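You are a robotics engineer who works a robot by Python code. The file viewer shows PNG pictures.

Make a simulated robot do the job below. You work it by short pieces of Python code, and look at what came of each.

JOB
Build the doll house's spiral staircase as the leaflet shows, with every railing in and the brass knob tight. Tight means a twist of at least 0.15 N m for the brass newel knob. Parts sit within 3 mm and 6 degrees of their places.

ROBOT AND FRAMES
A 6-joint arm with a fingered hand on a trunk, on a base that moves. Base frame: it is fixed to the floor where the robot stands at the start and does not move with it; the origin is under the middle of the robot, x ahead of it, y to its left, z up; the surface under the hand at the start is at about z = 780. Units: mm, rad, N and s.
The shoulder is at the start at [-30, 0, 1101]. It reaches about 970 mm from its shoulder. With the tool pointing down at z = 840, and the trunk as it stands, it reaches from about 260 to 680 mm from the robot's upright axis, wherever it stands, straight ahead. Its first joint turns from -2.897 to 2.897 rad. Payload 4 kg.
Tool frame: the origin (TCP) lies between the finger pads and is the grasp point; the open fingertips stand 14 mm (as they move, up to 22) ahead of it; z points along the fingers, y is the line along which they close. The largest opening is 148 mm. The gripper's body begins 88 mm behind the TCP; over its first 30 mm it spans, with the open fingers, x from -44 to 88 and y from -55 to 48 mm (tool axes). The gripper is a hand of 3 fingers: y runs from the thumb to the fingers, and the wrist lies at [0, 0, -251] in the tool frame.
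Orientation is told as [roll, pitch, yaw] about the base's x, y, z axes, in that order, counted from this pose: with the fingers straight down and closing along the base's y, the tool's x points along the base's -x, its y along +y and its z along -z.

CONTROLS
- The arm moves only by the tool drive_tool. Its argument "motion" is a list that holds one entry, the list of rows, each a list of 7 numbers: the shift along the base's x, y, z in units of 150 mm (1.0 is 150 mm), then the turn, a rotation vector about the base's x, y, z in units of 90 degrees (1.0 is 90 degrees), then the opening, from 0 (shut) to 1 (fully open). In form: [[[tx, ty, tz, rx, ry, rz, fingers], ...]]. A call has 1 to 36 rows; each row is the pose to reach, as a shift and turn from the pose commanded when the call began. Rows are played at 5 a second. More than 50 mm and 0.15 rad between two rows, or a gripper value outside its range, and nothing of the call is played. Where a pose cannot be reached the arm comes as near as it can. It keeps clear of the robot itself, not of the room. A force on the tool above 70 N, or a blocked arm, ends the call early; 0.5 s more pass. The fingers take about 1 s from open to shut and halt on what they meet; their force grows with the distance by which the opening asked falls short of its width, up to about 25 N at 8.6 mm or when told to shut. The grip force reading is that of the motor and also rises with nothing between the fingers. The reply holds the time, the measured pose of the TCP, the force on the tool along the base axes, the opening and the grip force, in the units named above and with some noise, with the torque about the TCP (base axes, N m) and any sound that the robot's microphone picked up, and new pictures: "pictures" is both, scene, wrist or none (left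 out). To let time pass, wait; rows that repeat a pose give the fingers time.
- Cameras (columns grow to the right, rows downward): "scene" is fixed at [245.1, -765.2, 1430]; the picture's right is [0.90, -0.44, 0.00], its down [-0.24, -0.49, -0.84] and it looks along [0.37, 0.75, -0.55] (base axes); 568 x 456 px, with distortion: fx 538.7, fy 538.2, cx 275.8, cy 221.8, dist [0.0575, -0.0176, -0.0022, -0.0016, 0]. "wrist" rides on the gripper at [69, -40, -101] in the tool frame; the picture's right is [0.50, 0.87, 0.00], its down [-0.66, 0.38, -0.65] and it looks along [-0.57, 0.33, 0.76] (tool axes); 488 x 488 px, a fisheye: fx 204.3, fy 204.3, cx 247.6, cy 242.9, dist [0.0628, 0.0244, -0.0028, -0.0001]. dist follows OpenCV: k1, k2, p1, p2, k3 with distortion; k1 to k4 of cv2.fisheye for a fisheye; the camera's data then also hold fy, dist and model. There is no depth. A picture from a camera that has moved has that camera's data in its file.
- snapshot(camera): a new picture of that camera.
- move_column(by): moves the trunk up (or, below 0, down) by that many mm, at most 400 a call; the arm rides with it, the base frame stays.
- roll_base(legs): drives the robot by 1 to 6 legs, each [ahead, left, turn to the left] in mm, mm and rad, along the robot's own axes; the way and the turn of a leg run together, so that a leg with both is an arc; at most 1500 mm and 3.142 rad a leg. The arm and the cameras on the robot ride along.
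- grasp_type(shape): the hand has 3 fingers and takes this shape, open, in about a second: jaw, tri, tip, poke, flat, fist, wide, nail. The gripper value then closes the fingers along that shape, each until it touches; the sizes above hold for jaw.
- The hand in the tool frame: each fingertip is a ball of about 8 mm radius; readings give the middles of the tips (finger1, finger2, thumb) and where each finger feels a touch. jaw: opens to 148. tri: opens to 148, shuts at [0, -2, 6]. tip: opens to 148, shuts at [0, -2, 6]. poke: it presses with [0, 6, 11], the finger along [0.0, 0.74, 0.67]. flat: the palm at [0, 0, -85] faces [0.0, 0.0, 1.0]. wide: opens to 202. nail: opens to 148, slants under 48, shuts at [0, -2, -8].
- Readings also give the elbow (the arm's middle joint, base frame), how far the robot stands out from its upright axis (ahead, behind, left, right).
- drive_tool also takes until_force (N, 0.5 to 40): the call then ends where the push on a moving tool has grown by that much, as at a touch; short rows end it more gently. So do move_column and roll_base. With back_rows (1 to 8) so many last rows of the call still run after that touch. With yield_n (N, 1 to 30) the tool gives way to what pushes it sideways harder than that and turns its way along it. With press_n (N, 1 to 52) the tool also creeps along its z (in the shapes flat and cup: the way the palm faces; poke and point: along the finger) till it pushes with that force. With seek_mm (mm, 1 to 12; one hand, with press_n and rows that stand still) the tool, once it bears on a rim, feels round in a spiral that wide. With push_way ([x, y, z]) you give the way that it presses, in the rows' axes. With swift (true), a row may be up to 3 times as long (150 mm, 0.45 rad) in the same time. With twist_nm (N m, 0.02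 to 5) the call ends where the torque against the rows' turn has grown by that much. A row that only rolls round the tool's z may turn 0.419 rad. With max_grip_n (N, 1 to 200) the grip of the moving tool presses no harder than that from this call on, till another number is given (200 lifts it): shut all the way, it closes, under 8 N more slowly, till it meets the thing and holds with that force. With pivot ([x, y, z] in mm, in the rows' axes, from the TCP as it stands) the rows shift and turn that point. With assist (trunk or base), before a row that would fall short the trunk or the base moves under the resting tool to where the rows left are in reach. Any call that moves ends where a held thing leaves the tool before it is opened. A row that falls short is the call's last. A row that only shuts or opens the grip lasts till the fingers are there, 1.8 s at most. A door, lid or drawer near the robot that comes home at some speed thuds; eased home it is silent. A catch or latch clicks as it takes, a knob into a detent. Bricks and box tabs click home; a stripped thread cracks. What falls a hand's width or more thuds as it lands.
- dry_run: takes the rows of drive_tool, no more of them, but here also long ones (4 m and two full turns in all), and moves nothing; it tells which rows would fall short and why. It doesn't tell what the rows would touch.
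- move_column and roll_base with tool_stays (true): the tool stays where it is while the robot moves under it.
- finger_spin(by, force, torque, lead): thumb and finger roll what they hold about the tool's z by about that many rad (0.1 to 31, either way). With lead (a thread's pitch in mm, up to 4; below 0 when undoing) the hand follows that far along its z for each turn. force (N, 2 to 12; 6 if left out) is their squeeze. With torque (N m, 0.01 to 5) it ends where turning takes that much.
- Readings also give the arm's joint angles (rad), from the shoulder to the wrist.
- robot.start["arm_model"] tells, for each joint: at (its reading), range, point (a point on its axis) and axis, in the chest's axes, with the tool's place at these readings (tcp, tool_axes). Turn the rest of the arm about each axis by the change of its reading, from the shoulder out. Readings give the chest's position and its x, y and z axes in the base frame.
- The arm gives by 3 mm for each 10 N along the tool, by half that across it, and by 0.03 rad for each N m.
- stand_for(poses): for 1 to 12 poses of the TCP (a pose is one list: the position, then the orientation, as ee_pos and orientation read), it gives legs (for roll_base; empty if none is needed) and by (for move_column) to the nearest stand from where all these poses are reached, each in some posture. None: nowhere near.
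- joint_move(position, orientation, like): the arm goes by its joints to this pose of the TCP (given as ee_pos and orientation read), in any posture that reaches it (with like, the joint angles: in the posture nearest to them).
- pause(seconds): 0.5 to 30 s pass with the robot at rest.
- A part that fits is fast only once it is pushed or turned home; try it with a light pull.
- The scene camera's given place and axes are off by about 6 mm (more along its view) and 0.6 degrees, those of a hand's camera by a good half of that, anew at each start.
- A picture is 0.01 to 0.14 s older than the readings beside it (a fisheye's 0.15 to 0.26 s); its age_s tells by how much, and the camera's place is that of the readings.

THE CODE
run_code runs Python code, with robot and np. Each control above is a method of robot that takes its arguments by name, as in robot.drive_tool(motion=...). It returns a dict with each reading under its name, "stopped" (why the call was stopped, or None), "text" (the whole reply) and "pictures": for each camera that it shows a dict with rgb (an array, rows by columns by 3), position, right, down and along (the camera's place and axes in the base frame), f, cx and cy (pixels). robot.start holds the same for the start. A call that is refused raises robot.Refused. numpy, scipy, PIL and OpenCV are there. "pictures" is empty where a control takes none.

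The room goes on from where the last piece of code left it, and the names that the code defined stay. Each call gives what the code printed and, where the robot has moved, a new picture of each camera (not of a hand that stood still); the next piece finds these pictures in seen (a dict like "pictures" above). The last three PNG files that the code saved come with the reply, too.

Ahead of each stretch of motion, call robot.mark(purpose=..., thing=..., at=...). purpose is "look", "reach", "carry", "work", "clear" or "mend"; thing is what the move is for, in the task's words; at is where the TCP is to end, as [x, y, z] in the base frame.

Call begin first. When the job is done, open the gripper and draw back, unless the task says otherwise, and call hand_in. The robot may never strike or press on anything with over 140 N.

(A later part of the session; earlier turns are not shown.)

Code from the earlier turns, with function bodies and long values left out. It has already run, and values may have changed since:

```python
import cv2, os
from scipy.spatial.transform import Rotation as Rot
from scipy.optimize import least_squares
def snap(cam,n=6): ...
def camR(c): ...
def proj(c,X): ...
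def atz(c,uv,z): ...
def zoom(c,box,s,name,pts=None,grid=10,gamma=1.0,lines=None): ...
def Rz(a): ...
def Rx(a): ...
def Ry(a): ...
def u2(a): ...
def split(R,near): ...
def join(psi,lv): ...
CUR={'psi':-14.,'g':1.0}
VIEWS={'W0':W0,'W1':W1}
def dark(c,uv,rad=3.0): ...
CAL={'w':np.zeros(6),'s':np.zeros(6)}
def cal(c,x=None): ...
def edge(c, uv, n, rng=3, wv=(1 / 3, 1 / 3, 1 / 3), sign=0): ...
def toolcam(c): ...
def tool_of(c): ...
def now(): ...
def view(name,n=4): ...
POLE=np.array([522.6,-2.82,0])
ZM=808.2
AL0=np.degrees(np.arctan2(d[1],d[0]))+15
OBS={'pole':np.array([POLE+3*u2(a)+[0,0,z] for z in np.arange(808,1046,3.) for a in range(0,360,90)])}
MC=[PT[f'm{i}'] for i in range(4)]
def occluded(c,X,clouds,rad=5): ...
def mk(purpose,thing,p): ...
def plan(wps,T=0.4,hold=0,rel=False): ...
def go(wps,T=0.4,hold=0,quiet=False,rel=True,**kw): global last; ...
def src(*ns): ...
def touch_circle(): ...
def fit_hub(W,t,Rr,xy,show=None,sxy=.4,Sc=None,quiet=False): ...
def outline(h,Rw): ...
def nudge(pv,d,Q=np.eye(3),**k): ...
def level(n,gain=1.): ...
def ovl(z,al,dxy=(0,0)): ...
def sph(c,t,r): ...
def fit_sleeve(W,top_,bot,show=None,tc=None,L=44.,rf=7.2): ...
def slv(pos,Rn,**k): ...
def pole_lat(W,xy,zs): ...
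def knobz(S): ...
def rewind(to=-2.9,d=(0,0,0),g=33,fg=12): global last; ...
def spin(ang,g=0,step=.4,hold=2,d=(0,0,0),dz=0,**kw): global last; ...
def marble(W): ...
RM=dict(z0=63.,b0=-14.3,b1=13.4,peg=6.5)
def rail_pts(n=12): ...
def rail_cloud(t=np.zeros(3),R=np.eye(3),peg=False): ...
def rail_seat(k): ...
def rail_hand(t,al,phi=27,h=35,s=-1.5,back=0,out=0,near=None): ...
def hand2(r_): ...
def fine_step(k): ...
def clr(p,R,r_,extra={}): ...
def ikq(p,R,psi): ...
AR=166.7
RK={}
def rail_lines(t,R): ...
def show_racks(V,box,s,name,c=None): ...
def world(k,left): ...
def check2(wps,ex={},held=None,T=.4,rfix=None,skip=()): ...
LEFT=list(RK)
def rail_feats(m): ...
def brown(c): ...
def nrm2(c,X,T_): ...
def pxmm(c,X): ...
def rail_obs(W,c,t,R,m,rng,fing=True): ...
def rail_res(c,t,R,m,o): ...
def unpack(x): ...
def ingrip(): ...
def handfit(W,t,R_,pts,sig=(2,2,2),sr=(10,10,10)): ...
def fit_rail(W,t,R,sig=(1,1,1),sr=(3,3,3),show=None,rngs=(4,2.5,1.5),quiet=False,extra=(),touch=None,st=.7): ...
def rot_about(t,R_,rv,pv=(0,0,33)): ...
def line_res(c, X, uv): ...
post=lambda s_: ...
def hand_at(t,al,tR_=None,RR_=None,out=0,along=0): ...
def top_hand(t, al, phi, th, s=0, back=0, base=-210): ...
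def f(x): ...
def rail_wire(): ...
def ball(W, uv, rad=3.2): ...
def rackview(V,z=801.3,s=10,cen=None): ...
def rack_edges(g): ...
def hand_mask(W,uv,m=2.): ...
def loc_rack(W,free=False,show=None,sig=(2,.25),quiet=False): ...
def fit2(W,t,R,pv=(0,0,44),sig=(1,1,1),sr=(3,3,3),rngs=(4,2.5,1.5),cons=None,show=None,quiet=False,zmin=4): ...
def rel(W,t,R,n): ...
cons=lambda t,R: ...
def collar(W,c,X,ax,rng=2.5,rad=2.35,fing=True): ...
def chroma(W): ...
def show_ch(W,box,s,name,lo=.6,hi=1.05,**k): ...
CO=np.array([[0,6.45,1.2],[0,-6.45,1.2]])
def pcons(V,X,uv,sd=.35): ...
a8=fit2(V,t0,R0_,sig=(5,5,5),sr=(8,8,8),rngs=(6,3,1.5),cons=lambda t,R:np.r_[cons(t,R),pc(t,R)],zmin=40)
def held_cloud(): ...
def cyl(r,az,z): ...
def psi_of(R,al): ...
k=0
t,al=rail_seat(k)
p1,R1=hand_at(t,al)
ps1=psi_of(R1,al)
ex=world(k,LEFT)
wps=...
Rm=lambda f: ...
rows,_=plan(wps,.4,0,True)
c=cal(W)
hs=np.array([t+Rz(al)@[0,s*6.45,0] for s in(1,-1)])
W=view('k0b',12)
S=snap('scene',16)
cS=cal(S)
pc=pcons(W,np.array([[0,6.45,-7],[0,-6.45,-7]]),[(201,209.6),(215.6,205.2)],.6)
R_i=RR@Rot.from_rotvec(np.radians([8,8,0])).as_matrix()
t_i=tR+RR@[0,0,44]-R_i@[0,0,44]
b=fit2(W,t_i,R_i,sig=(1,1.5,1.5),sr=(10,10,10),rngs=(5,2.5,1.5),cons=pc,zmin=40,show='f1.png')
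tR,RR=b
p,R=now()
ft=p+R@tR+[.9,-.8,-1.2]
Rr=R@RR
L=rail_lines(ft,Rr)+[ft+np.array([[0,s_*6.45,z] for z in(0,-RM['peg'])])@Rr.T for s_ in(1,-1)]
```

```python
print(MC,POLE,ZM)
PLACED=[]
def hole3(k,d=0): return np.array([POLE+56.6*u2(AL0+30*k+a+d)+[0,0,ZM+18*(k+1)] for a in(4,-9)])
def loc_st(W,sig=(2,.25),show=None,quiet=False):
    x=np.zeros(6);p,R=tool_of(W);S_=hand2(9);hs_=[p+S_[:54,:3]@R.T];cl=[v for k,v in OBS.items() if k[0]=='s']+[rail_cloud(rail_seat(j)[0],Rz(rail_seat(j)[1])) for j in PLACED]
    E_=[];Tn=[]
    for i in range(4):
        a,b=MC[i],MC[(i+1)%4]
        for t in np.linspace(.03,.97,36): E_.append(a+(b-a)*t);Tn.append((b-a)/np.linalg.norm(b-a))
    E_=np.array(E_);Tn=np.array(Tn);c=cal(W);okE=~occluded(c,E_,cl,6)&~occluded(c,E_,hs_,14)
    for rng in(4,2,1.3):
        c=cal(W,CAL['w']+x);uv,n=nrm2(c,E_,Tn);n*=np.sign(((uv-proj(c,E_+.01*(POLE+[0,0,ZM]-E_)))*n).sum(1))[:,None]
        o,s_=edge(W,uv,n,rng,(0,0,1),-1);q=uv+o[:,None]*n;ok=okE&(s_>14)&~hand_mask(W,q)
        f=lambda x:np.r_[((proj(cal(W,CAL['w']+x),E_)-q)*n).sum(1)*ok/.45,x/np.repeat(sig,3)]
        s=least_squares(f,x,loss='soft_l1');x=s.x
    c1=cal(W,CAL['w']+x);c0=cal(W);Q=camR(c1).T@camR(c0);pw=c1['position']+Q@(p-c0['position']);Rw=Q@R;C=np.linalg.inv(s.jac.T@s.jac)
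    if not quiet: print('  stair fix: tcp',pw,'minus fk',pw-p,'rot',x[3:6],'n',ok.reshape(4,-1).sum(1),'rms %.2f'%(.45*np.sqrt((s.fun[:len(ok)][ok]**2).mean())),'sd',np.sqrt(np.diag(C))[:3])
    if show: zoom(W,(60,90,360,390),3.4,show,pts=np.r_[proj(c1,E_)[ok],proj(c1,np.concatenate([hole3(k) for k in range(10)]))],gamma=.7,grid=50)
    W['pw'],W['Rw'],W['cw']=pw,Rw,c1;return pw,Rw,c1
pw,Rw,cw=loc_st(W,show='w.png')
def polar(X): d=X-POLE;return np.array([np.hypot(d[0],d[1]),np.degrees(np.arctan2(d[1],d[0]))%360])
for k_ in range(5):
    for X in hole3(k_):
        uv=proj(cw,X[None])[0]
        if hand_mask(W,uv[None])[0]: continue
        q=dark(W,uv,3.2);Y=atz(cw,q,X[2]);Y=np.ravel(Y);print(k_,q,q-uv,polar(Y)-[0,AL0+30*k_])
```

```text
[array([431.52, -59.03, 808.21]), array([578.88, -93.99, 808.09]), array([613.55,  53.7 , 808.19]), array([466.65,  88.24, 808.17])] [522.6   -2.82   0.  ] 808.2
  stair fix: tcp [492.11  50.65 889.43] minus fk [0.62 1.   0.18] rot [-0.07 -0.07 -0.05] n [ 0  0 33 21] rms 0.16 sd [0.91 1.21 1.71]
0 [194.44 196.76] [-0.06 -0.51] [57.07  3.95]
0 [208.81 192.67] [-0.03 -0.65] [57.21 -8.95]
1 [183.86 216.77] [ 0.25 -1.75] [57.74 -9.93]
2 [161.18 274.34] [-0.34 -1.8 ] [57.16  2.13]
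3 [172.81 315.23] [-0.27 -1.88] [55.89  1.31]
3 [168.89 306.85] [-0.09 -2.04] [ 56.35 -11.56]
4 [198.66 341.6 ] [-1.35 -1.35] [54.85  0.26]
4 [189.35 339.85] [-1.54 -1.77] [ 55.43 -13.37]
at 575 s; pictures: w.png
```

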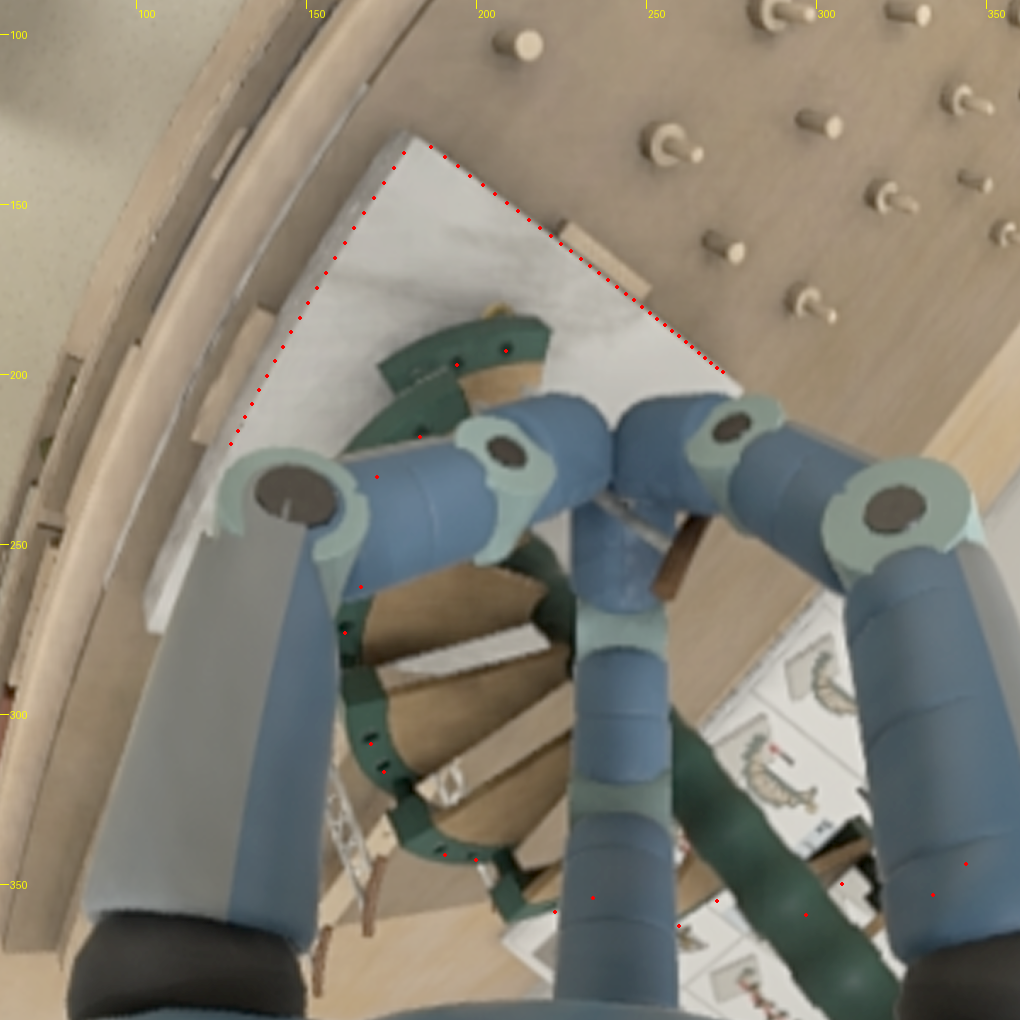

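```python
def holes(W,k,c=None,rad=3.2,guess=None):
    c=c or W['cw'];H=[]
    for i,X in enumerate(hole3(k) if guess is None else guess):
        uv=proj(c,X[None])[0];g=W['f32'].mean(2);gb=cv2.GaussianBlur(g,(0,0),1.2)-cv2.GaussianBlur(np.minimum(g,75),(0,0),3.5)
        u,v=np.meshgrid(np.arange(-3.5,3.6,.5),np.arange(-3.5,3.6,.5));a=cv2.remap(gb,(u+uv[0]).astype(np.float32),(v+uv[1]).astype(np.float32),cv2.INTER_LINEAR)+.3*(u*u+v*v);j=a.argmin()
        q=dark(W,uv+[u.ravel()[j],v.ravel()[j]],rad);H.append(np.ravel(atz(c,q,X[2])))
    H=np.array(H);d=H[0]-H[1];al=np.degrees(np.arctan2(d[1],d[0]))-90;al=(al-(AL0+30*k)+180)%360-180+AL0+30*k
    print('  holes',k,[np.round(polar(h)-[0,AL0+30*k],2).tolist() for h in H],'sep %.2f al %.1f'%(np.linalg.norm(d),al));return H,al
H,alh=holes(W,0);tg=H.mean(0)
ex=world(0,LEFT)
for out in(0,3,5,8):
  for along in(0,-2,-3.7):
    p1,R1=hand_at(tg,118.9,out=out,along=along);lv=split(R1,-90)
    print(out,along,clr(p1-2.6*u2(al),R1,8,ex),clr(p1-1*u2(al),R1,17,ex),'lean %.1f'%np.degrees(np.linalg.norm(lv[1])),ikq(p1,R1,lv[0])[0][4:])
```

```text
holes 0 [[57.07, 3.95], [57.21, -8.95]] sep 12.83 al 119.5
0 0 {'s3': (6.6, 27), 's4': (5.3, 30)} {'s2': (8.3, 23), 's3': (2.8, 26), 's4': (1.9, 30), 'sleeve': (8.8, 26)} lean 37.4 [ 1.7   0.62 -2.05]
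0 -2 {'s3': (7.5, 27), 's4': (5.0, 30)} {'s3': (3.6, 26), 's4': (1.6, 30), 'sleeve': (7.3, 26)} lean 35.4 [-1.49 -0.58  1.16]
0 -3.7 {'s3': (8.3, 27), 's4': (4.7, 30), 'sleeve': (8.2, 29)} {'s3': (4.3, 26), 's4': (1.4, 30), 'sleeve': (5.8, 28)} lean 33.7 [ 1.6   0.55 -1.91]
3 0 {} {'s3': (6.5, 26), 's4': (6.4, 30)} lean 37.0 [ 1.81  0.6  -2.17]
3 -2 {} {'s3': (7.3, 26), 's4': (6.2, 30)} lean 35.0 [-1.38 -0.55  1.04]
3 -3.7 {} {'s3': (8.0, 26), 's4': (6.1, 30), 'sleeve': (8.1, 28)} lean 33.3 [-1.42 -0.52  1.11]
5 0 {} {'s3': (8.9, 26)} lean 36.8 [ 1.89  0.58 -2.26]
5 -2 {} {} lean 34.8 [-1.29 -0.54  0.95]
5 -3.7 {} {} lean 33.1 [-1.33 -0.5   1.01]
8 0 {} {} lean 36.8 [-1.12 -0.57  0.75]
8 -2 {} {} lean 34.8 [-1.14 -0.52  0.81]
8 -3.7 {} {} lean 33.1 [-1.17 -0.48  0.86]
at 575 s; pictures: none, as the robot has not moved
```

```python
def over(tg,al,h,out,along,tip=8.):
    Rw_=Rz(al)@Ry(out)@Rx(-along);R_=Rw_@RR.T;t_=tg+[0,0,h]+Rw_@[0,0,tip];return t_-R_@tR,R_
def tofk(W,p1,R1):
    p,R=tool_of(W);Q=R@W['Rw'].T;return p+Q@(p1-W['pw']),Q@R1
def tips_state(W,H):
    T=W['pw']+(tR+np.array([[0,6.45,-8],[0,-6.45,-8]])@RR.T)@W['Rw'].T;d=H[0]-H[1];al=np.degrees(np.arctan2(d[1],d[0]))-90;Rr=Rz(al).T@W['Rw']@RR
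    print('  tips-holes (out,along,up)',np.round((T-H)@Rz(al),2).tolist(),'lean out %.1f along %.1f'%(np.degrees(Rr[0,2]),np.degrees(Rr[1,2])));return (T-H)@Rz(al)
tips_state(W,H)
p1,R1=tofk(W,*over(tg,119.1,2.5,3.5,-1.5));p,R=now();print(p1-p)
wps=[dict(p=p1,R=R1,psi=-90,v=20,w=.15)]
check2(wps,ex,held=held_cloud(),rfix=8)
mk('carry','railing',p1-[0,0,10])
r=go(wps,hold=3)
W=view('k0c',10);pw,Rw,cw=loc_st(W);H,alh=holes(W,0);tips_state(W,H)
def showtips(W,H,name='w2.png'):
    c=toolcam(W);L=rail_lines(tR,RR)+[tR+np.array([[0,s_*6.45,z] for z in(0,-7)])@RR.T for s_ in(1,-1)];uv=proj(W['cw'],H).mean(0)
    zoom(W,(180,175,280,280),9.5,name,gamma=.7,pts=np.r_[proj(W['cw'],H),proj(c,tR+CO@RR.T)],lines=[proj(c,l) for l in L])
showtips(W,H)
```

```text
tips-holes (out,along,up) [[-7.96, -1.0, 8.5], [-8.09, -1.05, 7.69]] lean out 8.5 along -3.7
[-4.24  1.21 -4.79]
rows 5 {'s0': (-1.0, 3.1, 202), 's1': (0.8, 0.0, 180)} J5 1.75..1.83 J6min 0.47 J7 -2.16..-2.08 J4min 2.40 err 0.0 maxdq 0.03
t:576.2 | force:[-0.1, 1.6, 0.0] | torque:[-0.02, 0.01, 0.03] | grip_width:10.3 | gripper_force:5.2 | fingertips:[[6.0, 2.9, 3.9], [-6.7, 4.7, 3.9], [0.5, -10.1, 4.6]] | joint angles:[0.19, 0.335, 0.0, 2.4, 1.726, 0.553, -2.066] {'mean force': [0.05, 0.09, -0.13], 'touch': [[4.9, 6.1, 4.1], [-2.6, 0.1, 4.0], [-3.7, -5.5, 3.7]], "joints allow a turn about the tool's z of": [5.061, -0.873]}
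  at [486.5   49.98 884.78] psi -90.9 miss [-0.74 -0.88  0.31] fk-cmd [-0.01 -0.23 -0.13] rows 8
  stair fix: tcp [487.23  51.   885.07] minus fk [0.73 1.02 0.29] rot [-0.08 -0.1   0.03] n [ 0  0 26 17] rms 0.18 sd [0.93 1.15 1.76]
  holes 0 [[58.41, 4.44], [58.18, -8.19]] sep 12.84 al 118.5
  tips-holes (out,along,up) [[-1.46, 0.52, 3.08], [-1.31, 0.46, 2.7]] lean out 3.3 along -1.6
at 576 s; pictures: scene, wrist, w2.png
```

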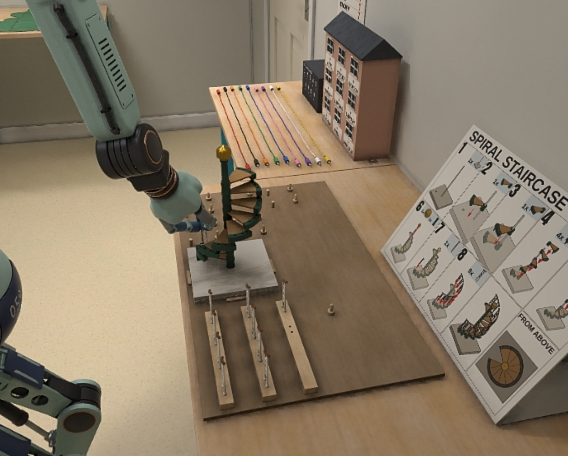

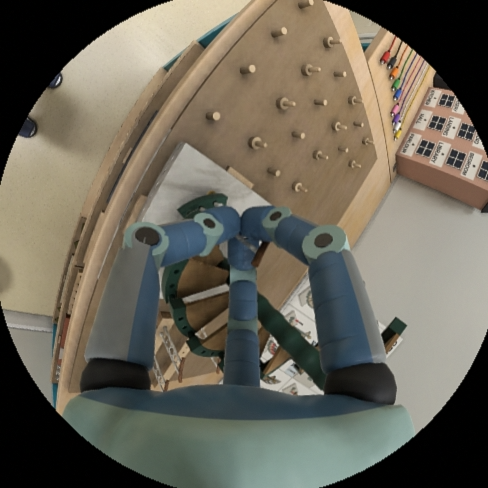

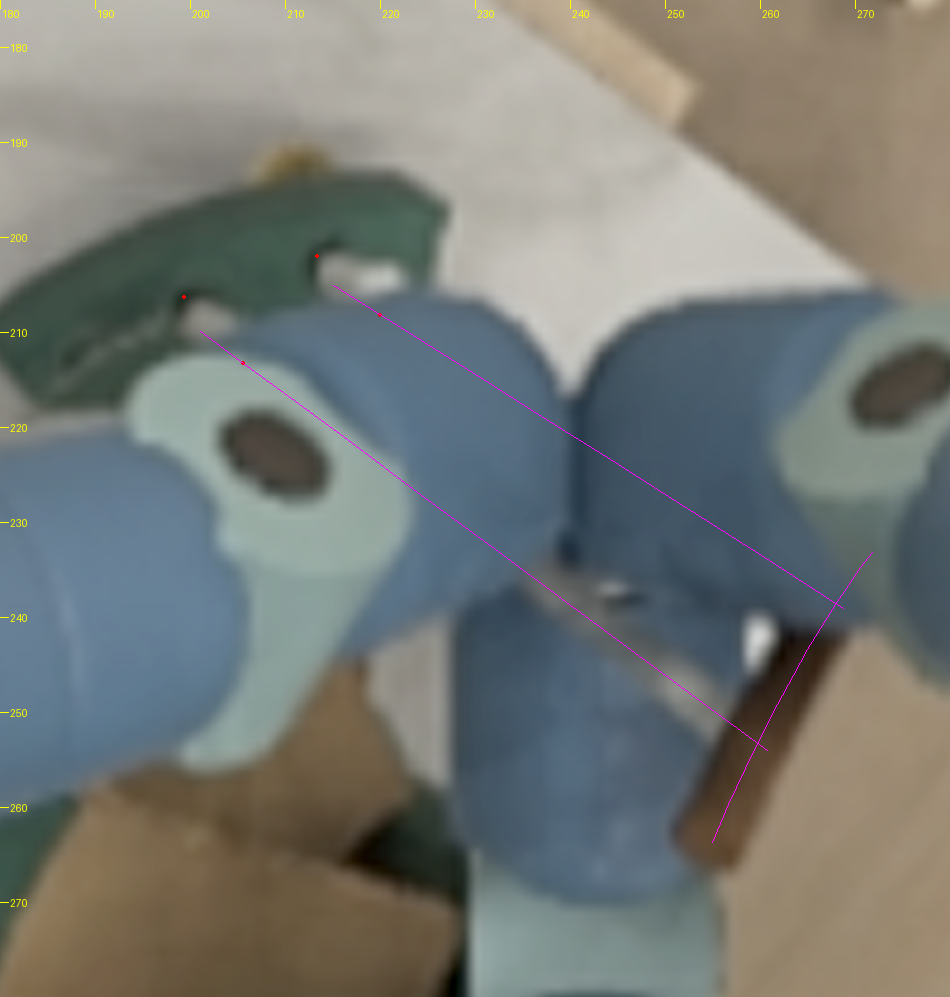

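```python
H,alh=holes(VIEWS['k0b'],0);tg=H.mean(0)
PE=np.array([[0,6.45,-7],[0,-6.45,-7.]])
tR,RR=fit2(W,tR,RR,sig=(.7,.7,.7),sr=(3,3,3),rngs=(2.5,1.5),cons=pcons(W,PE,[(201.2,208.7),(215.3,204.2)],.35),zmin=40)
e=tips_state(W,H).mean(0)
p,R=now();d=-(Rz(119)@[e[0],e[1],0]);print(d)
mk('work','railing',p+d-[0,0,10])
r=go([dict(p=p+d-[0,0,1],v=8),dict(p=p+d-[0,0,e[2]+4.5],v=8)],hold=2,until_force=2)
W=view('k0d',10);pw,Rw,cw=loc_st(W);tips_state(W,H);showtips(W,H)
```

```text
holes 0 [[57.07, 3.95], [57.21, -8.95]] sep 12.83 al 119.5
fit d [ 0.23  0.03 -0.05 -0.43 -0.66 -0.1 ] sd [0.42 0.32 0.46 0.21 0.31 1.17] foot sd [0.31 0.29 0.46] n 8 [False  True] 3 cost 1.1 w 2.0
  tips-holes (out,along,up) [[0.67, 0.83, 2.92], [0.57, 0.76, 2.64]] lean out 2.6 along -1.3
[ 0.99 -0.16 -0.  ]
t:578.2 | force:[-0.2, -0.6, 0.1] | torque:[0.01, -0.03, 0.05] | grip_width:10.3 | gripper_force:5.3 | fingertips:[[6.0, 2.9, 3.9], [-6.7, 4.7, 3.9], [0.5, -10.1, 4.6]] | joint angles:[0.188, 0.358, 0.0, 2.395, 1.756, 0.555, -2.1] {'mean force': [0.64, 0.21, 0.24], 'touch': [[3.9, 6.0, 3.7], [-2.2, 0.6, 4.5], [-3.8, -5.7, 4.0]], "joints allow a turn about the tool's z of": [5.061, -0.873]}
  at [487.76  49.86 877.64] psi -90.8 miss [0.26 0.03 0.14] fk-cmd [ 0.25 -0.19  0.01] rows 9
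  stair fix: tcp [488.63  50.86 878.  ] minus fk [0.87 1.   0.37] rot [-0.08 -0.12  0.04] n [ 0  0 25 16] rms 0.19 sd [0.92 1.13 1.76]
  tips-holes (out,along,up) [[-0.16, -0.31, -4.14], [-0.25, -0.38, -4.43]] lean out 2.6 along -1.3
at 578 s; pictures: scene, wrist, w2.png
```

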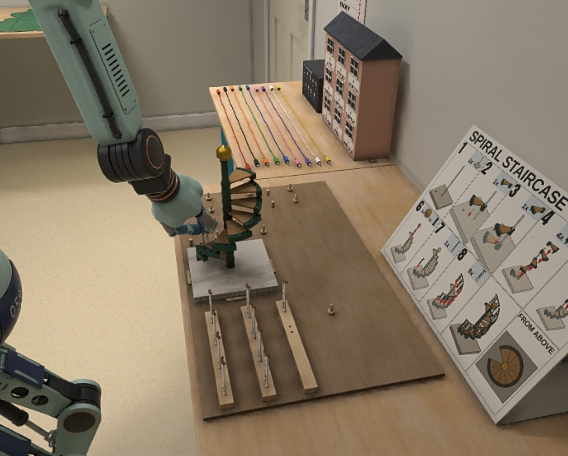

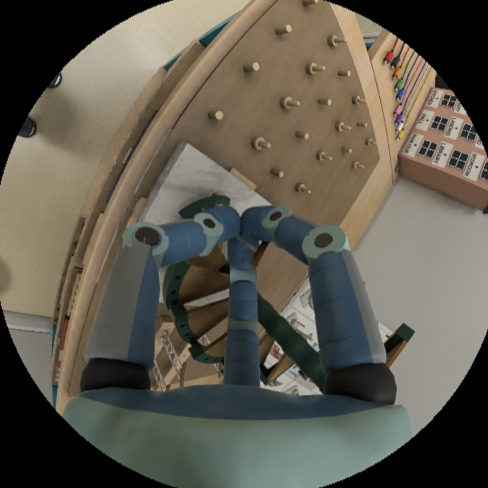

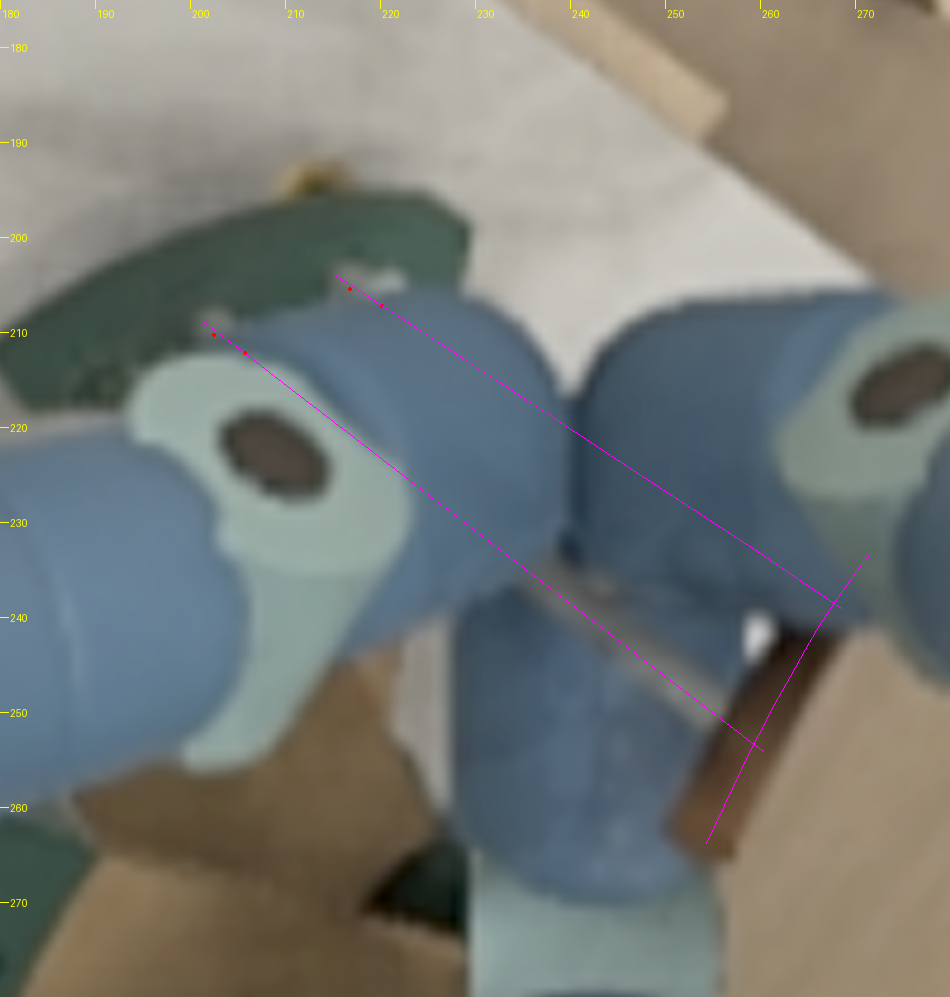

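```python
p,R=now();d=Rz(119)@[-1.6,.8,0]
mk('work','railing',p+d-[0,0,5])
r=go([dict(p=p+d-[0,0,2],v=8),dict(p=p+d-[0,0,8],v=8)],hold=2,until_force=4)
W=view('k0e',10);pw,Rw,cw=loc_st(W);tips_state(W,H);showtips(W,H);print(r['text'])
```

```text
t:580.4 | force:[-0.4, -0.3, 3.6] | torque:[0.01, -0.01, -0.01] | grip_width:9.3 | gripper_force:8.3 | fingertips:[[6.0, 2.9, 3.9], [-6.9, 3.8, 3.2], [0.6, -8.5, 4.0]] | joint angles:[0.192, 0.38, 0.0, 2.393, 1.785, 0.562, -2.14] {'mean force': [0.18, 0.06, 2.64], 'touch': [[3.8, 6.0, 6.1], [-2.0, 1.8, 3.8], [-2.3, -4.7, 4.3]], "joints allow a turn about the tool's z of": [5.061, -0.873]}
  at [487.55  48.64 870.9 ] psi -90.7 miss [-0.28  0.57  1.26] fk-cmd [-0.03  0.37  1.27] rows 10
  stair fix: tcp [488.09  49.69 871.13] minus fk [0.54 1.05 0.23] rot [-0.06 -0.08 -0.09] n [ 0  0 24 16] rms 0.19 sd [0.84 1.13 1.77]
  tips-holes (out,along,up) [[-0.94, 0.58, -11.02], [-1.03, 0.51, -11.27]] lean out 2.7 along -1.1
t: 580.4
ee_pos: [488.7, 48.1, 871.0]
orientation: [0.523, 0.339, -1.495]
force: [-0.4, -0.3, 3.6]
mean force: [0.18, 0.06, 2.64]
torque: [0.01, -0.01, -0.01]
grip_width: 9.3
gripper_force: 8.3
shape: jaw
fingertips: [[6.0, 2.9, 3.9], [-6.9, 3.8, 3.2], [0.6, -8.5, 4.0]]
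touch: [[3.8, 6.0, 6.1], [-2.0, 1.8, 3.8], [-2.3, -4.7, 4.3]]
joint angles: [0.192, 0.38, 0.0, 2.393, 1.785, 0.562, -2.14]
elbow: [271.7, 23.4, 1405.2]
joints allow a turn about the tool's z of: [5.061, -0.873]
trunk travel left (down, up): [-253.0, 64.0]
robot x, y, heading: [93.9, 100.4, -0.245]
stands out: [425.0, 292.0, 355.0, 260.0]
chest position: [36.8, 115.1, 1105.4]
chest axes: [[0.9589, -0.2394, -0.1521], [0.2423, 0.9702, 0.0], [0.1475, -0.0368, 0.9884]]
at 580 s; pictures: scene, wrist, w2.png
```

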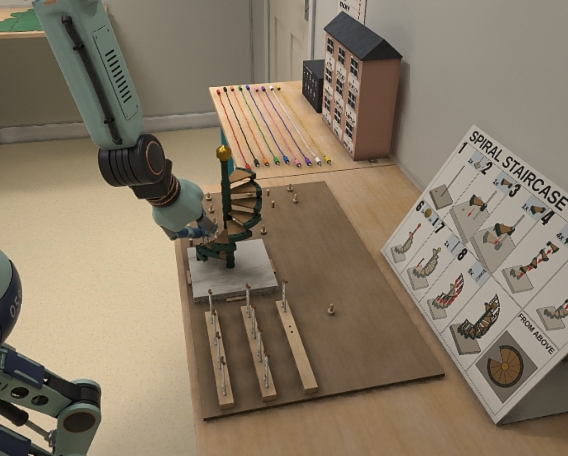

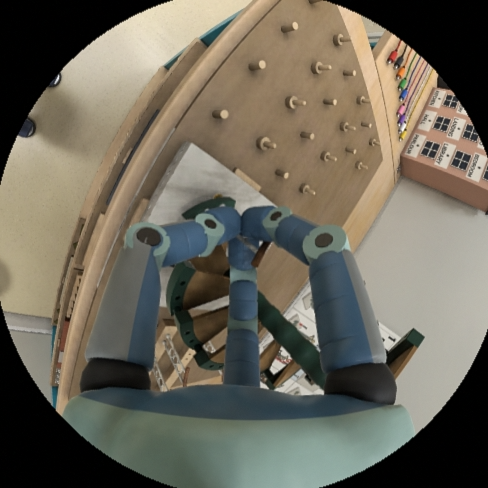

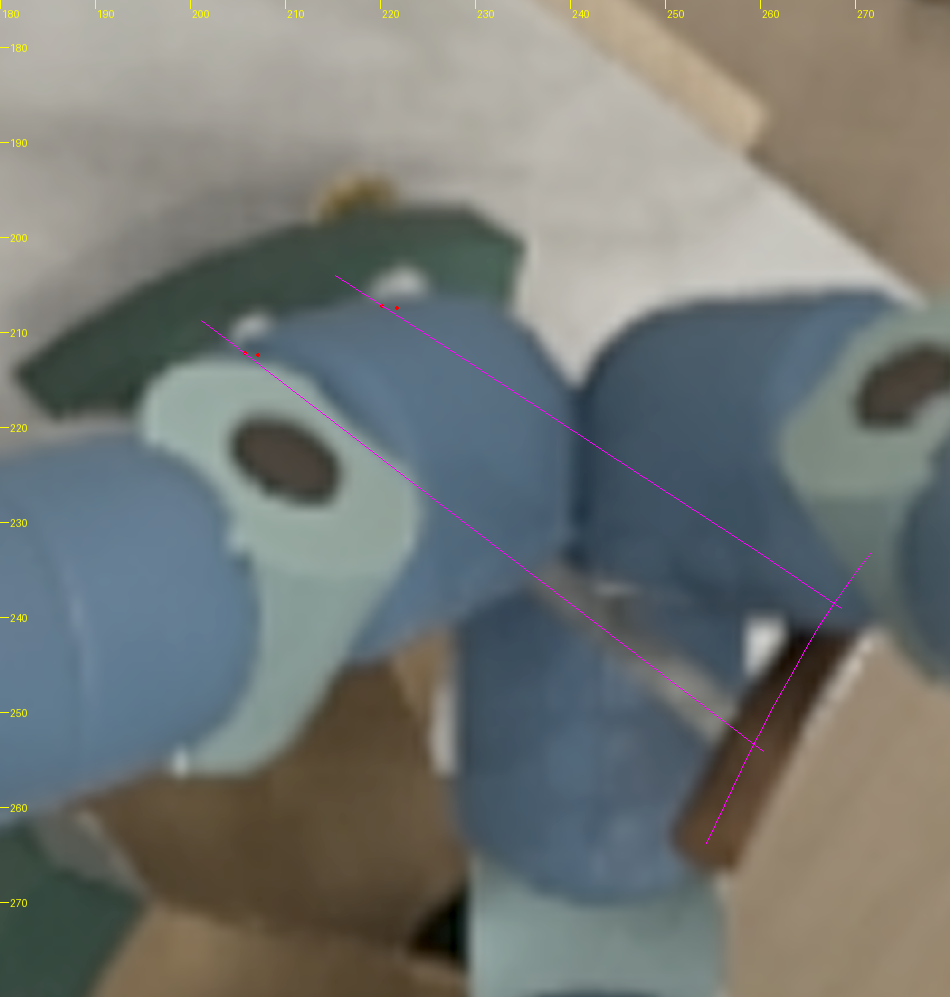

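```python
p,R=now();p_seat=p.copy()
mk('work','railing',p-[0,0,1])
r=go([dict(p=p-[0,0,2],v=5)],hold=3,until_force=4)
W=view('k0f',10);pw,Rw,cw=loc_st(W);showtips(W,H,'a.png');print(r['text'].split('joint angles')[0])
```

```text
t:581.9 | stopped:stopped in row 5: the force on the tool changed by as much as was asked; the commanded pose now lies on the row's line, as far along as the tool got | force:[0.2, -0.8, 1.6] | torque:[0.0, 0.03, -0.02] | grip_width:9.0 | gripper_force:8.0 | fingertips:[[6.0, 2.9, 3.9], [-6.5, 5.2, 4.6], [0.6, -8.5, 4.0]] | joint angles:[0.194, 0.382, 0.0, 2.393, 1.785, 0.562, -2.142] {'touch': [[4.5, 5.1, 5.9], [-1.5, 2.3, 3.8], [-3.2, -3.1, 3.4]], "joints allow a turn about the tool's z of": [5.061, -0.873], 'stopped in row 5': "the force on the tool changed by as much as was asked; the commanded pose now lies on the row's line, as far along as the tool got"}
  at [487.    47.9  870.07] psi -90.7 miss [-0.56 -0.73  1.17] fk-cmd [0. 0. 0.] rows 7
  stair fix: tcp [487.83  49.32 870.45] minus fk [0.83 1.42 0.38] rot [-0.06 -0.08 -0.07] n [ 0  0 25 16] rms 0.16 sd [0.85 1.15 1.8 ]
t: 581.9
ee_pos: [487.8, 46.9, 869.9]
orientation: [0.523, 0.339, -1.495]
force: [0.2, -0.8, 1.6]
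torque: [0.0, 0.03, -0.02]
grip_width: 9.0
gripper_force: 8.0
shape: jaw
fingertips: [[6.0, 2.9, 3.9], [-6.5, 5.2, 4.6], [0.6, -8.5, 4.0]]
touch: [[4.5, 5.1, 5.9], [-1.5, 2.3, 3.8], [-3.2, -3.1, 3.4]]
at 582 s; pictures: scene, wrist, a.png
```

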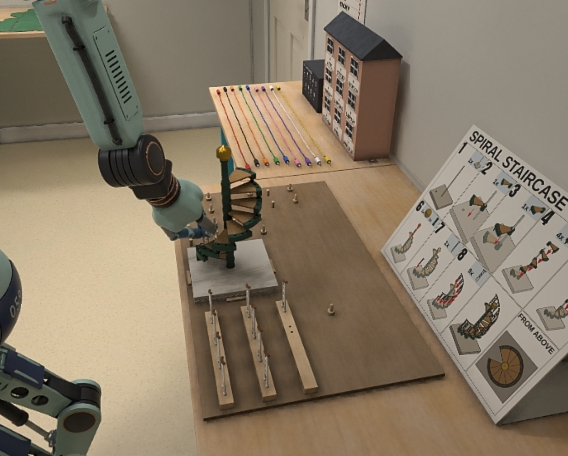

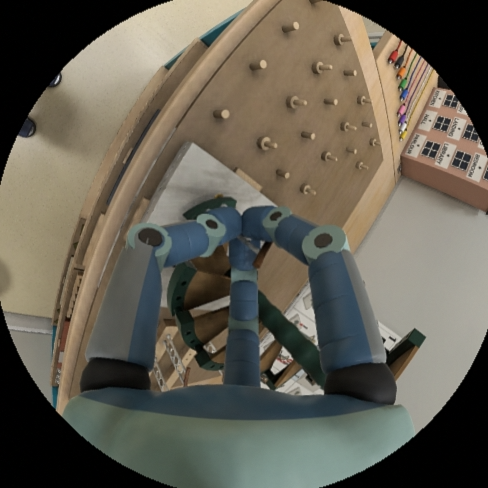

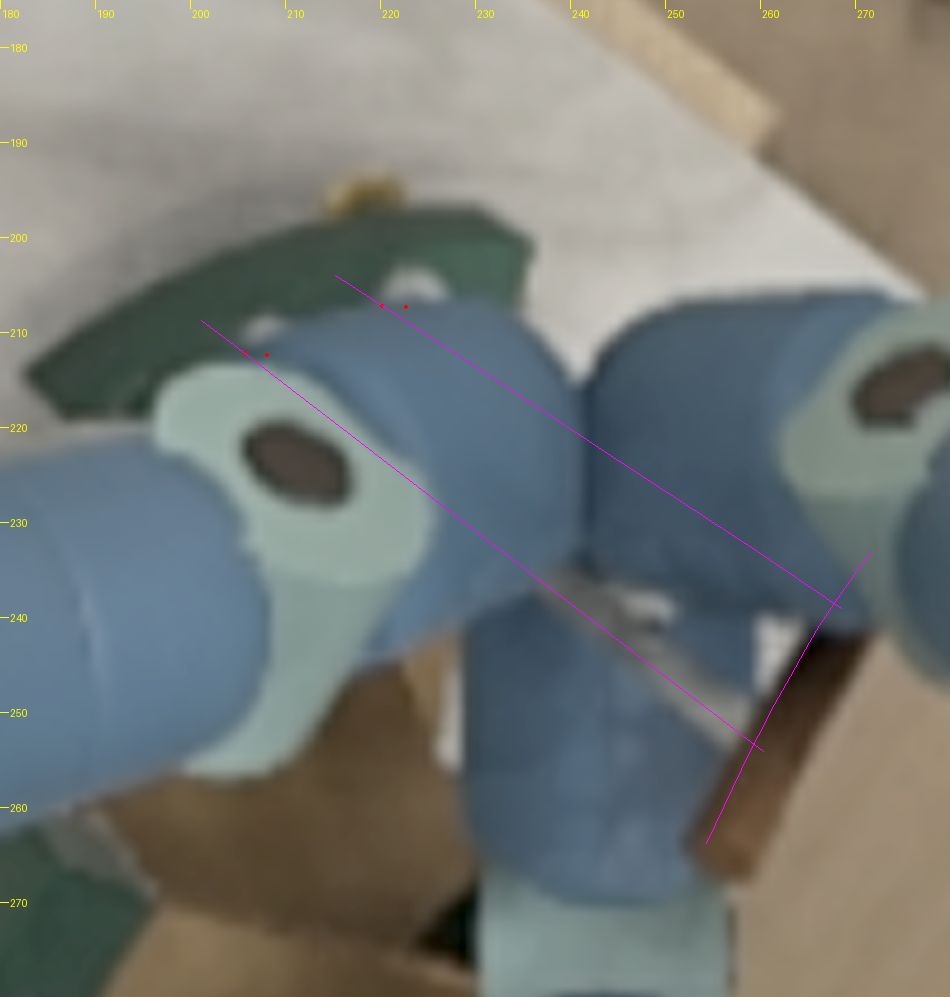

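```python
p,R=now()
mk('work','railing',p+[0,0,3])
r=go([dict(p=p+[0,0,3],v=6)],hold=3,until_force=5)
W=view('k0g',10);pw,Rw,cw=loc_st(W);showtips(W,H,'a.png');print(r['text'].split('joint angles')[0])
```

```text
t:583.6 | force:[0.5, -0.1, 0.8] | torque:[0.01, -0.02, -0.02] | grip_width:8.9 | gripper_force:7.9 | fingertips:[[6.0, 2.9, 3.9], [-6.8, 4.6, 4.8], [0.6, -8.5, 4.0]] | joint angles:[0.194, 0.375, 0.0, 2.393, 1.775, 0.56, -2.128] {'mean force': [-0.2, 0.38, -0.15], 'touch': [[4.7, 4.3, 5.5], [-2.4, 1.8, 3.7], [-2.8, -4.7, 4.4]], "joints allow a turn about the tool's z of": [5.061, -0.873]}
  at [487.3   47.61 872.32] psi -90.9 miss [ 0.3  -0.3  -0.76] fk-cmd [ 0.3  -0.3  -0.76] rows 8
  stair fix: tcp [488.08  49.12 872.65] minus fk [0.79 1.51 0.33] rot [-0.1  -0.12  0.03] n [ 0  0 25 16] rms 0.17 sd [0.89 1.18 1.8 ]
t: 583.6
ee_pos: [487.8, 47.8, 872.3]
orientation: [0.523, 0.342, -1.494]
force: [0.5, -0.1, 0.8]
mean force: [-0.2, 0.38, -0.15]
torque: [0.01, -0.02, -0.02]
grip_width: 8.9
gripper_force: 7.9
shape: jaw
fingertips: [[6.0, 2.9, 3.9], [-6.8, 4.6, 4.8], [0.6, -8.5, 4.0]]
touch: [[4.7, 4.3, 5.5], [-2.4, 1.8, 3.7], [-2.8, -4.7, 4.4]]
at 584 s; pictures: scene, wrist, a.png
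```

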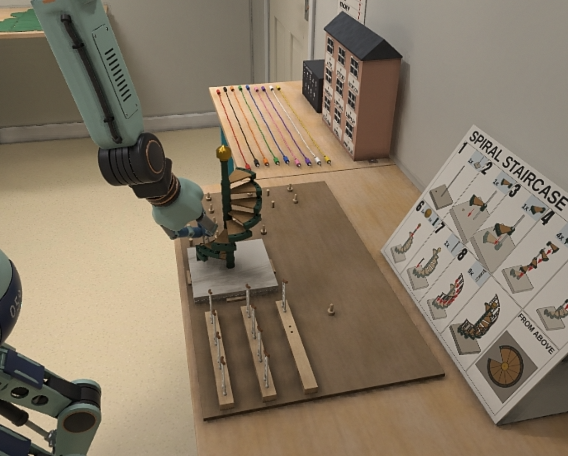

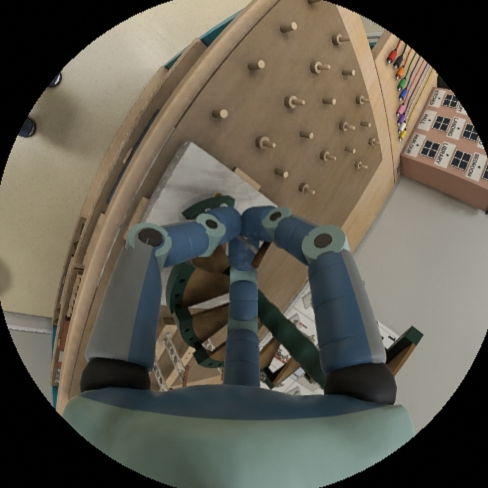

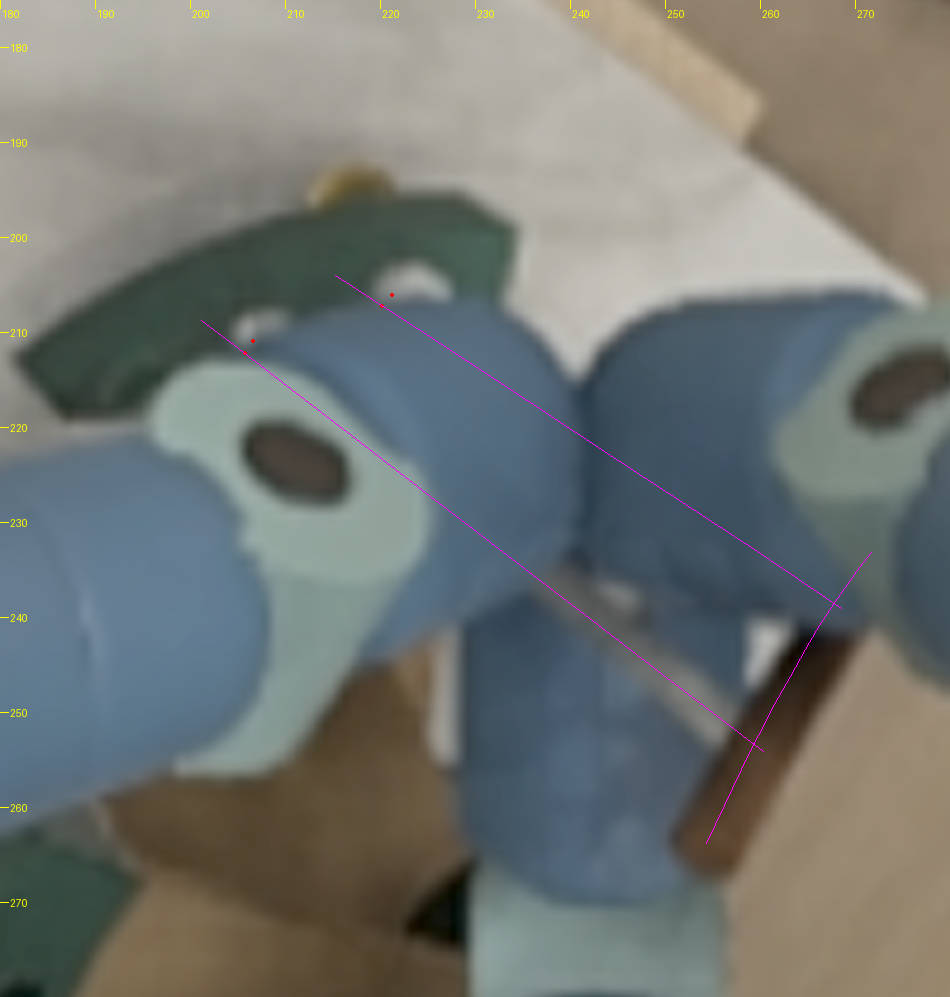

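```python
SEAT={0:(tg.copy(),119.1)}
GEQ=(tR.copy(),RR.copy())   # the settled pose in the pinch
def world2(left=None):
    ex={f'R{j}':rail_cloud(v[0]+[0,0,1],Rz(v[1])) for j,v in SEAT.items()}
    ex.update({f'Rk{n}':rail_cloud(RK[n],Rz(AR)) for n in (LEFT if left is None else left)});return ex
print(rel(VIEWS['rb8'],*a8,'2b'))
pe,Re=hand_at(RK['2a'],AR);print(pe-RK['2a'],split(Re,-43),((pe+Re@[0,0,4]-RK['2a'])@Rz(AR)),(-Re[:,2])@Rz(AR))
pn,Rn,_=rail_hand(RK['2a'],AR,32,45,4.5,out=-7);print(np.degrees(Rot.from_matrix(Rz(AR).T@Rn@Re.T@Rz(AR)).as_rotvec()),pn-pe)
for r_,s_ in((8,4.5),(14,5.5),(20,7),(22,7.5)):
    pn,Rn,_=rail_hand(RK['2a'],AR,32,45,s_,out=-7);print(r_,clr(pn-2.6*u2(AR),Rn,r_,world2()))
```

```text
(array([ 0.11, -0.25,  1.35]), array([ 1.38, -3.98, -0.57]))
[-5.39 -4.25 48.24] (np.float64(-43.94682453104544), array([ 0.64, -0.05,  0.  ])) [ 4.64  3.01 45.04] [-0.09  0.59  0.8 ]
[ 4.44 -1.24 -0.74] [0.93 3.13 0.13]
8 {'Rk2a': (-5.1, 1)}
14 {'Rk2a': (-0.7, 1)}
20 {'Rk2a': (4.1, 1)}
22 {'Rk2a': (6.0, 1)}
at 584 s; pictures: none, as the robot has not moved
```

```python
def clr2(p,R,al,r_,ex):
    return clr(p-2.6*u2(al)+np.interp(r_,[8,20],[0,2.5])*u2(al),R,r_,ex)
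order=['2a','1b','1a','0b','0a'];left=list(LEFT)
for n in order:
    for along in(0,-4):
        pe,Re=hand_at(RK[n],AR,along=along);ex=world2(left)
        print(n,along,clr2(pe,Re,AR,8,ex),clr2(pe,Re,AR,20,ex))
    left.remove(n)
for k_ in range(1,10):
    t,al=rail_seat(k_);ex=world(k_,['1c','1d','0c','0d'])
    for out,along in((3,-1.5),(3,-4)):
        pe,Re=hand_at(t,al,out=out,along=along);ps=psi_of(Re,al)
        print(k_,out,along,clr2(pe,Re,al,8,ex),clr2(pe,Re,al,19,ex),'psi %.0f'%ps,ikq(pe,Re,ps)[0][3:])
```

```text
2a 0 {'Rk2a': (-3.9, 1)} {'Rk2a': (3.8, 1)}
2a -4 {'Rk2a': (-4.7, 1)} {'Rk2a': (4.7, 1)}
1b 0 {'Rk1b': (-3.9, 1), 'Rk1c': (1.4, 42)} {'Rk1b': (3.8, 1), 'Rk1c': (6.6, 42)}
1b -4 {'Rk1b': (-4.7, 1), 'Rk1c': (2.7, 42)} {'Rk1b': (4.7, 1), 'Rk1c': (7.2, 42)}
1a 0 {'Rk1a': (-3.9, 1)} {'Rk1a': (3.8, 1)}
1a -4 {'Rk1a': (-4.7, 1)} {'Rk1a': (4.7, 1)}
0b 0 {'Rk0b': (-3.9, 1), 'Rk0c': (1.4, 42)} {'Rk0b': (3.8, 1), 'Rk0c': (6.6, 42)}
0b -4 {'Rk0b': (-4.7, 1), 'Rk0c': (2.7, 42)} {'Rk0b': (4.7, 1), 'Rk0c': (7.2, 42)}
0a 0 {'Rk0a': (-3.9, 1)} {'Rk0a': (3.8, 1)}
0a -4 {'Rk0a': (-4.7, 1)} {'Rk0a': (4.7, 1)}
1 3 -1.5 {'R0': (5.1, 1)} {'s4': (7.3, 26), 's5': (6.4, 30), 'R0': (8.7, 1)} psi -61 [ 2.19  1.03  0.79 -1.96]
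1 3 -4 {'R0': (3.5, 1)} {'s4': (8.4, 26), 's5': (6.2, 29), 'sleeve': (6.9, 28), 'R0': (8.1, 1)} psi -61 [ 2.19  0.99  0.75 -1.89]
2 3 -1.5 {'R1': (5.1, 1)} {'s5': (7.4, 26), 's6': (6.5, 30), 'R1': (8.7, 1)} psi -31 [ 1.91  0.6   1.09 -2.03]
2 3 -4 {'R1': (3.5, 1)} {'s5': (8.4, 26), 's6': (6.3, 29), 'sleeve': (6.9, 28), 'R1': (8.1, 1)} psi -31 [ 1.93  0.58  1.05 -1.99]
3 3 -1.5 {'R2': (5.1, 1)} {'s6': (7.4, 26), 's7': (6.5, 30), 'R2': (8.7, 1)} psi -1 [ 1.62  0.31  1.36 -2.22]
3 3 -4 {'R2': (3.5, 1)} {'s6': (8.4, 26), 's7': (6.3, 29), 'sleeve': (6.8, 28), 'R2': (8.1, 1)} psi -1 [ 1.66  0.3   1.31 -2.21]
4 3 -1.5 {'R3': (5.1, 1)} {'s7': (7.4, 26), 's8': (6.5, 30), 'R3': (8.7, 1)} psi 29 [ 1.38  0.06  1.55 -2.49]
4 3 -4 {'R3': (3.5, 1)} {'s7': (8.4, 26), 's8': (6.3, 29), 'sleeve': (6.8, 28), 'R3': (8.1, 1)} psi 29 [ 1.43  0.05  1.49 -2.49]
5 3 -1.5 {'R4': (5.1, 1)} {'s8': (7.4, 26), 's9': (6.5, 30), 'R4': (8.7, 1)} psi 59 [ 1.25 -0.18  1.62 -2.82]
5 3 -4 {'R4': (3.5, 1)} {'s8': (8.4, 26), 's9': (6.3, 29), 'sleeve': (7.2, 27), 'R4': (8.1, 1)} psi 59 [ 1.3  -0.18  1.56 -2.81]
6 3 -1.5 {'R5': (5.1, 1)} {'s9': (7.5, 26), 'R5': (8.7, 1)} psi -271 [ 1.28 -0.4   1.53  3.15]
6 3 -4 {'R5': (3.5, 1)} {'s9': (8.5, 26), 'sleeve': (7.9, 28), 'R5': (8.1, 1)} psi -272 [ 1.32 -0.38  1.48  3.15]
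7 3 -1.5 {'sknob': (8.4, 30), 'R6': (5.1, 1)} {'sknob': (6.6, 29), 'R6': (8.7, 1)} psi -241 [ 1.46 -0.59  1.34  2.88]
7 3 -4 {'sknob': (5.4, 30), 'R6': (3.5, 1)} {'sleeve': (7.9, 28), 'sknob': (3.4, 30), 'R6': (8.1, 1)} psi -242 [ 1.48 -0.56  1.3   2.86]
8 3 -1.5 {'sknob': (8.2, 29), 'R7': (5.1, 1)} {'sknob': (4.9, 27), 'R7': (8.7, 1)} psi -212 [ 1.72 -0.77  1.07  2.64]
8 3 -4 {'sknob': (5.5, 29), 'R7': (3.5, 1)} {'sknob': (2.6, 28), 'R7': (8.1, 1)} psi -212 [ 1.72 -0.72  1.05  2.6 ]
9 3 -1.5 {'R8': (5.1, 1)} {'sknob': (5.3, 25), 'R8': (8.7, 1)} psi -182 [ 1.99 -0.93  0.77  2.38]
9 3 -4 {'R8': (3.5, 1)} {'sknob': (4.3, 25), 'R8': (8.1, 1)} psi -182 [ 1.97 -0.85  0.76  2.29]
at 584 s; pictures: none, as the robot has not moved
```

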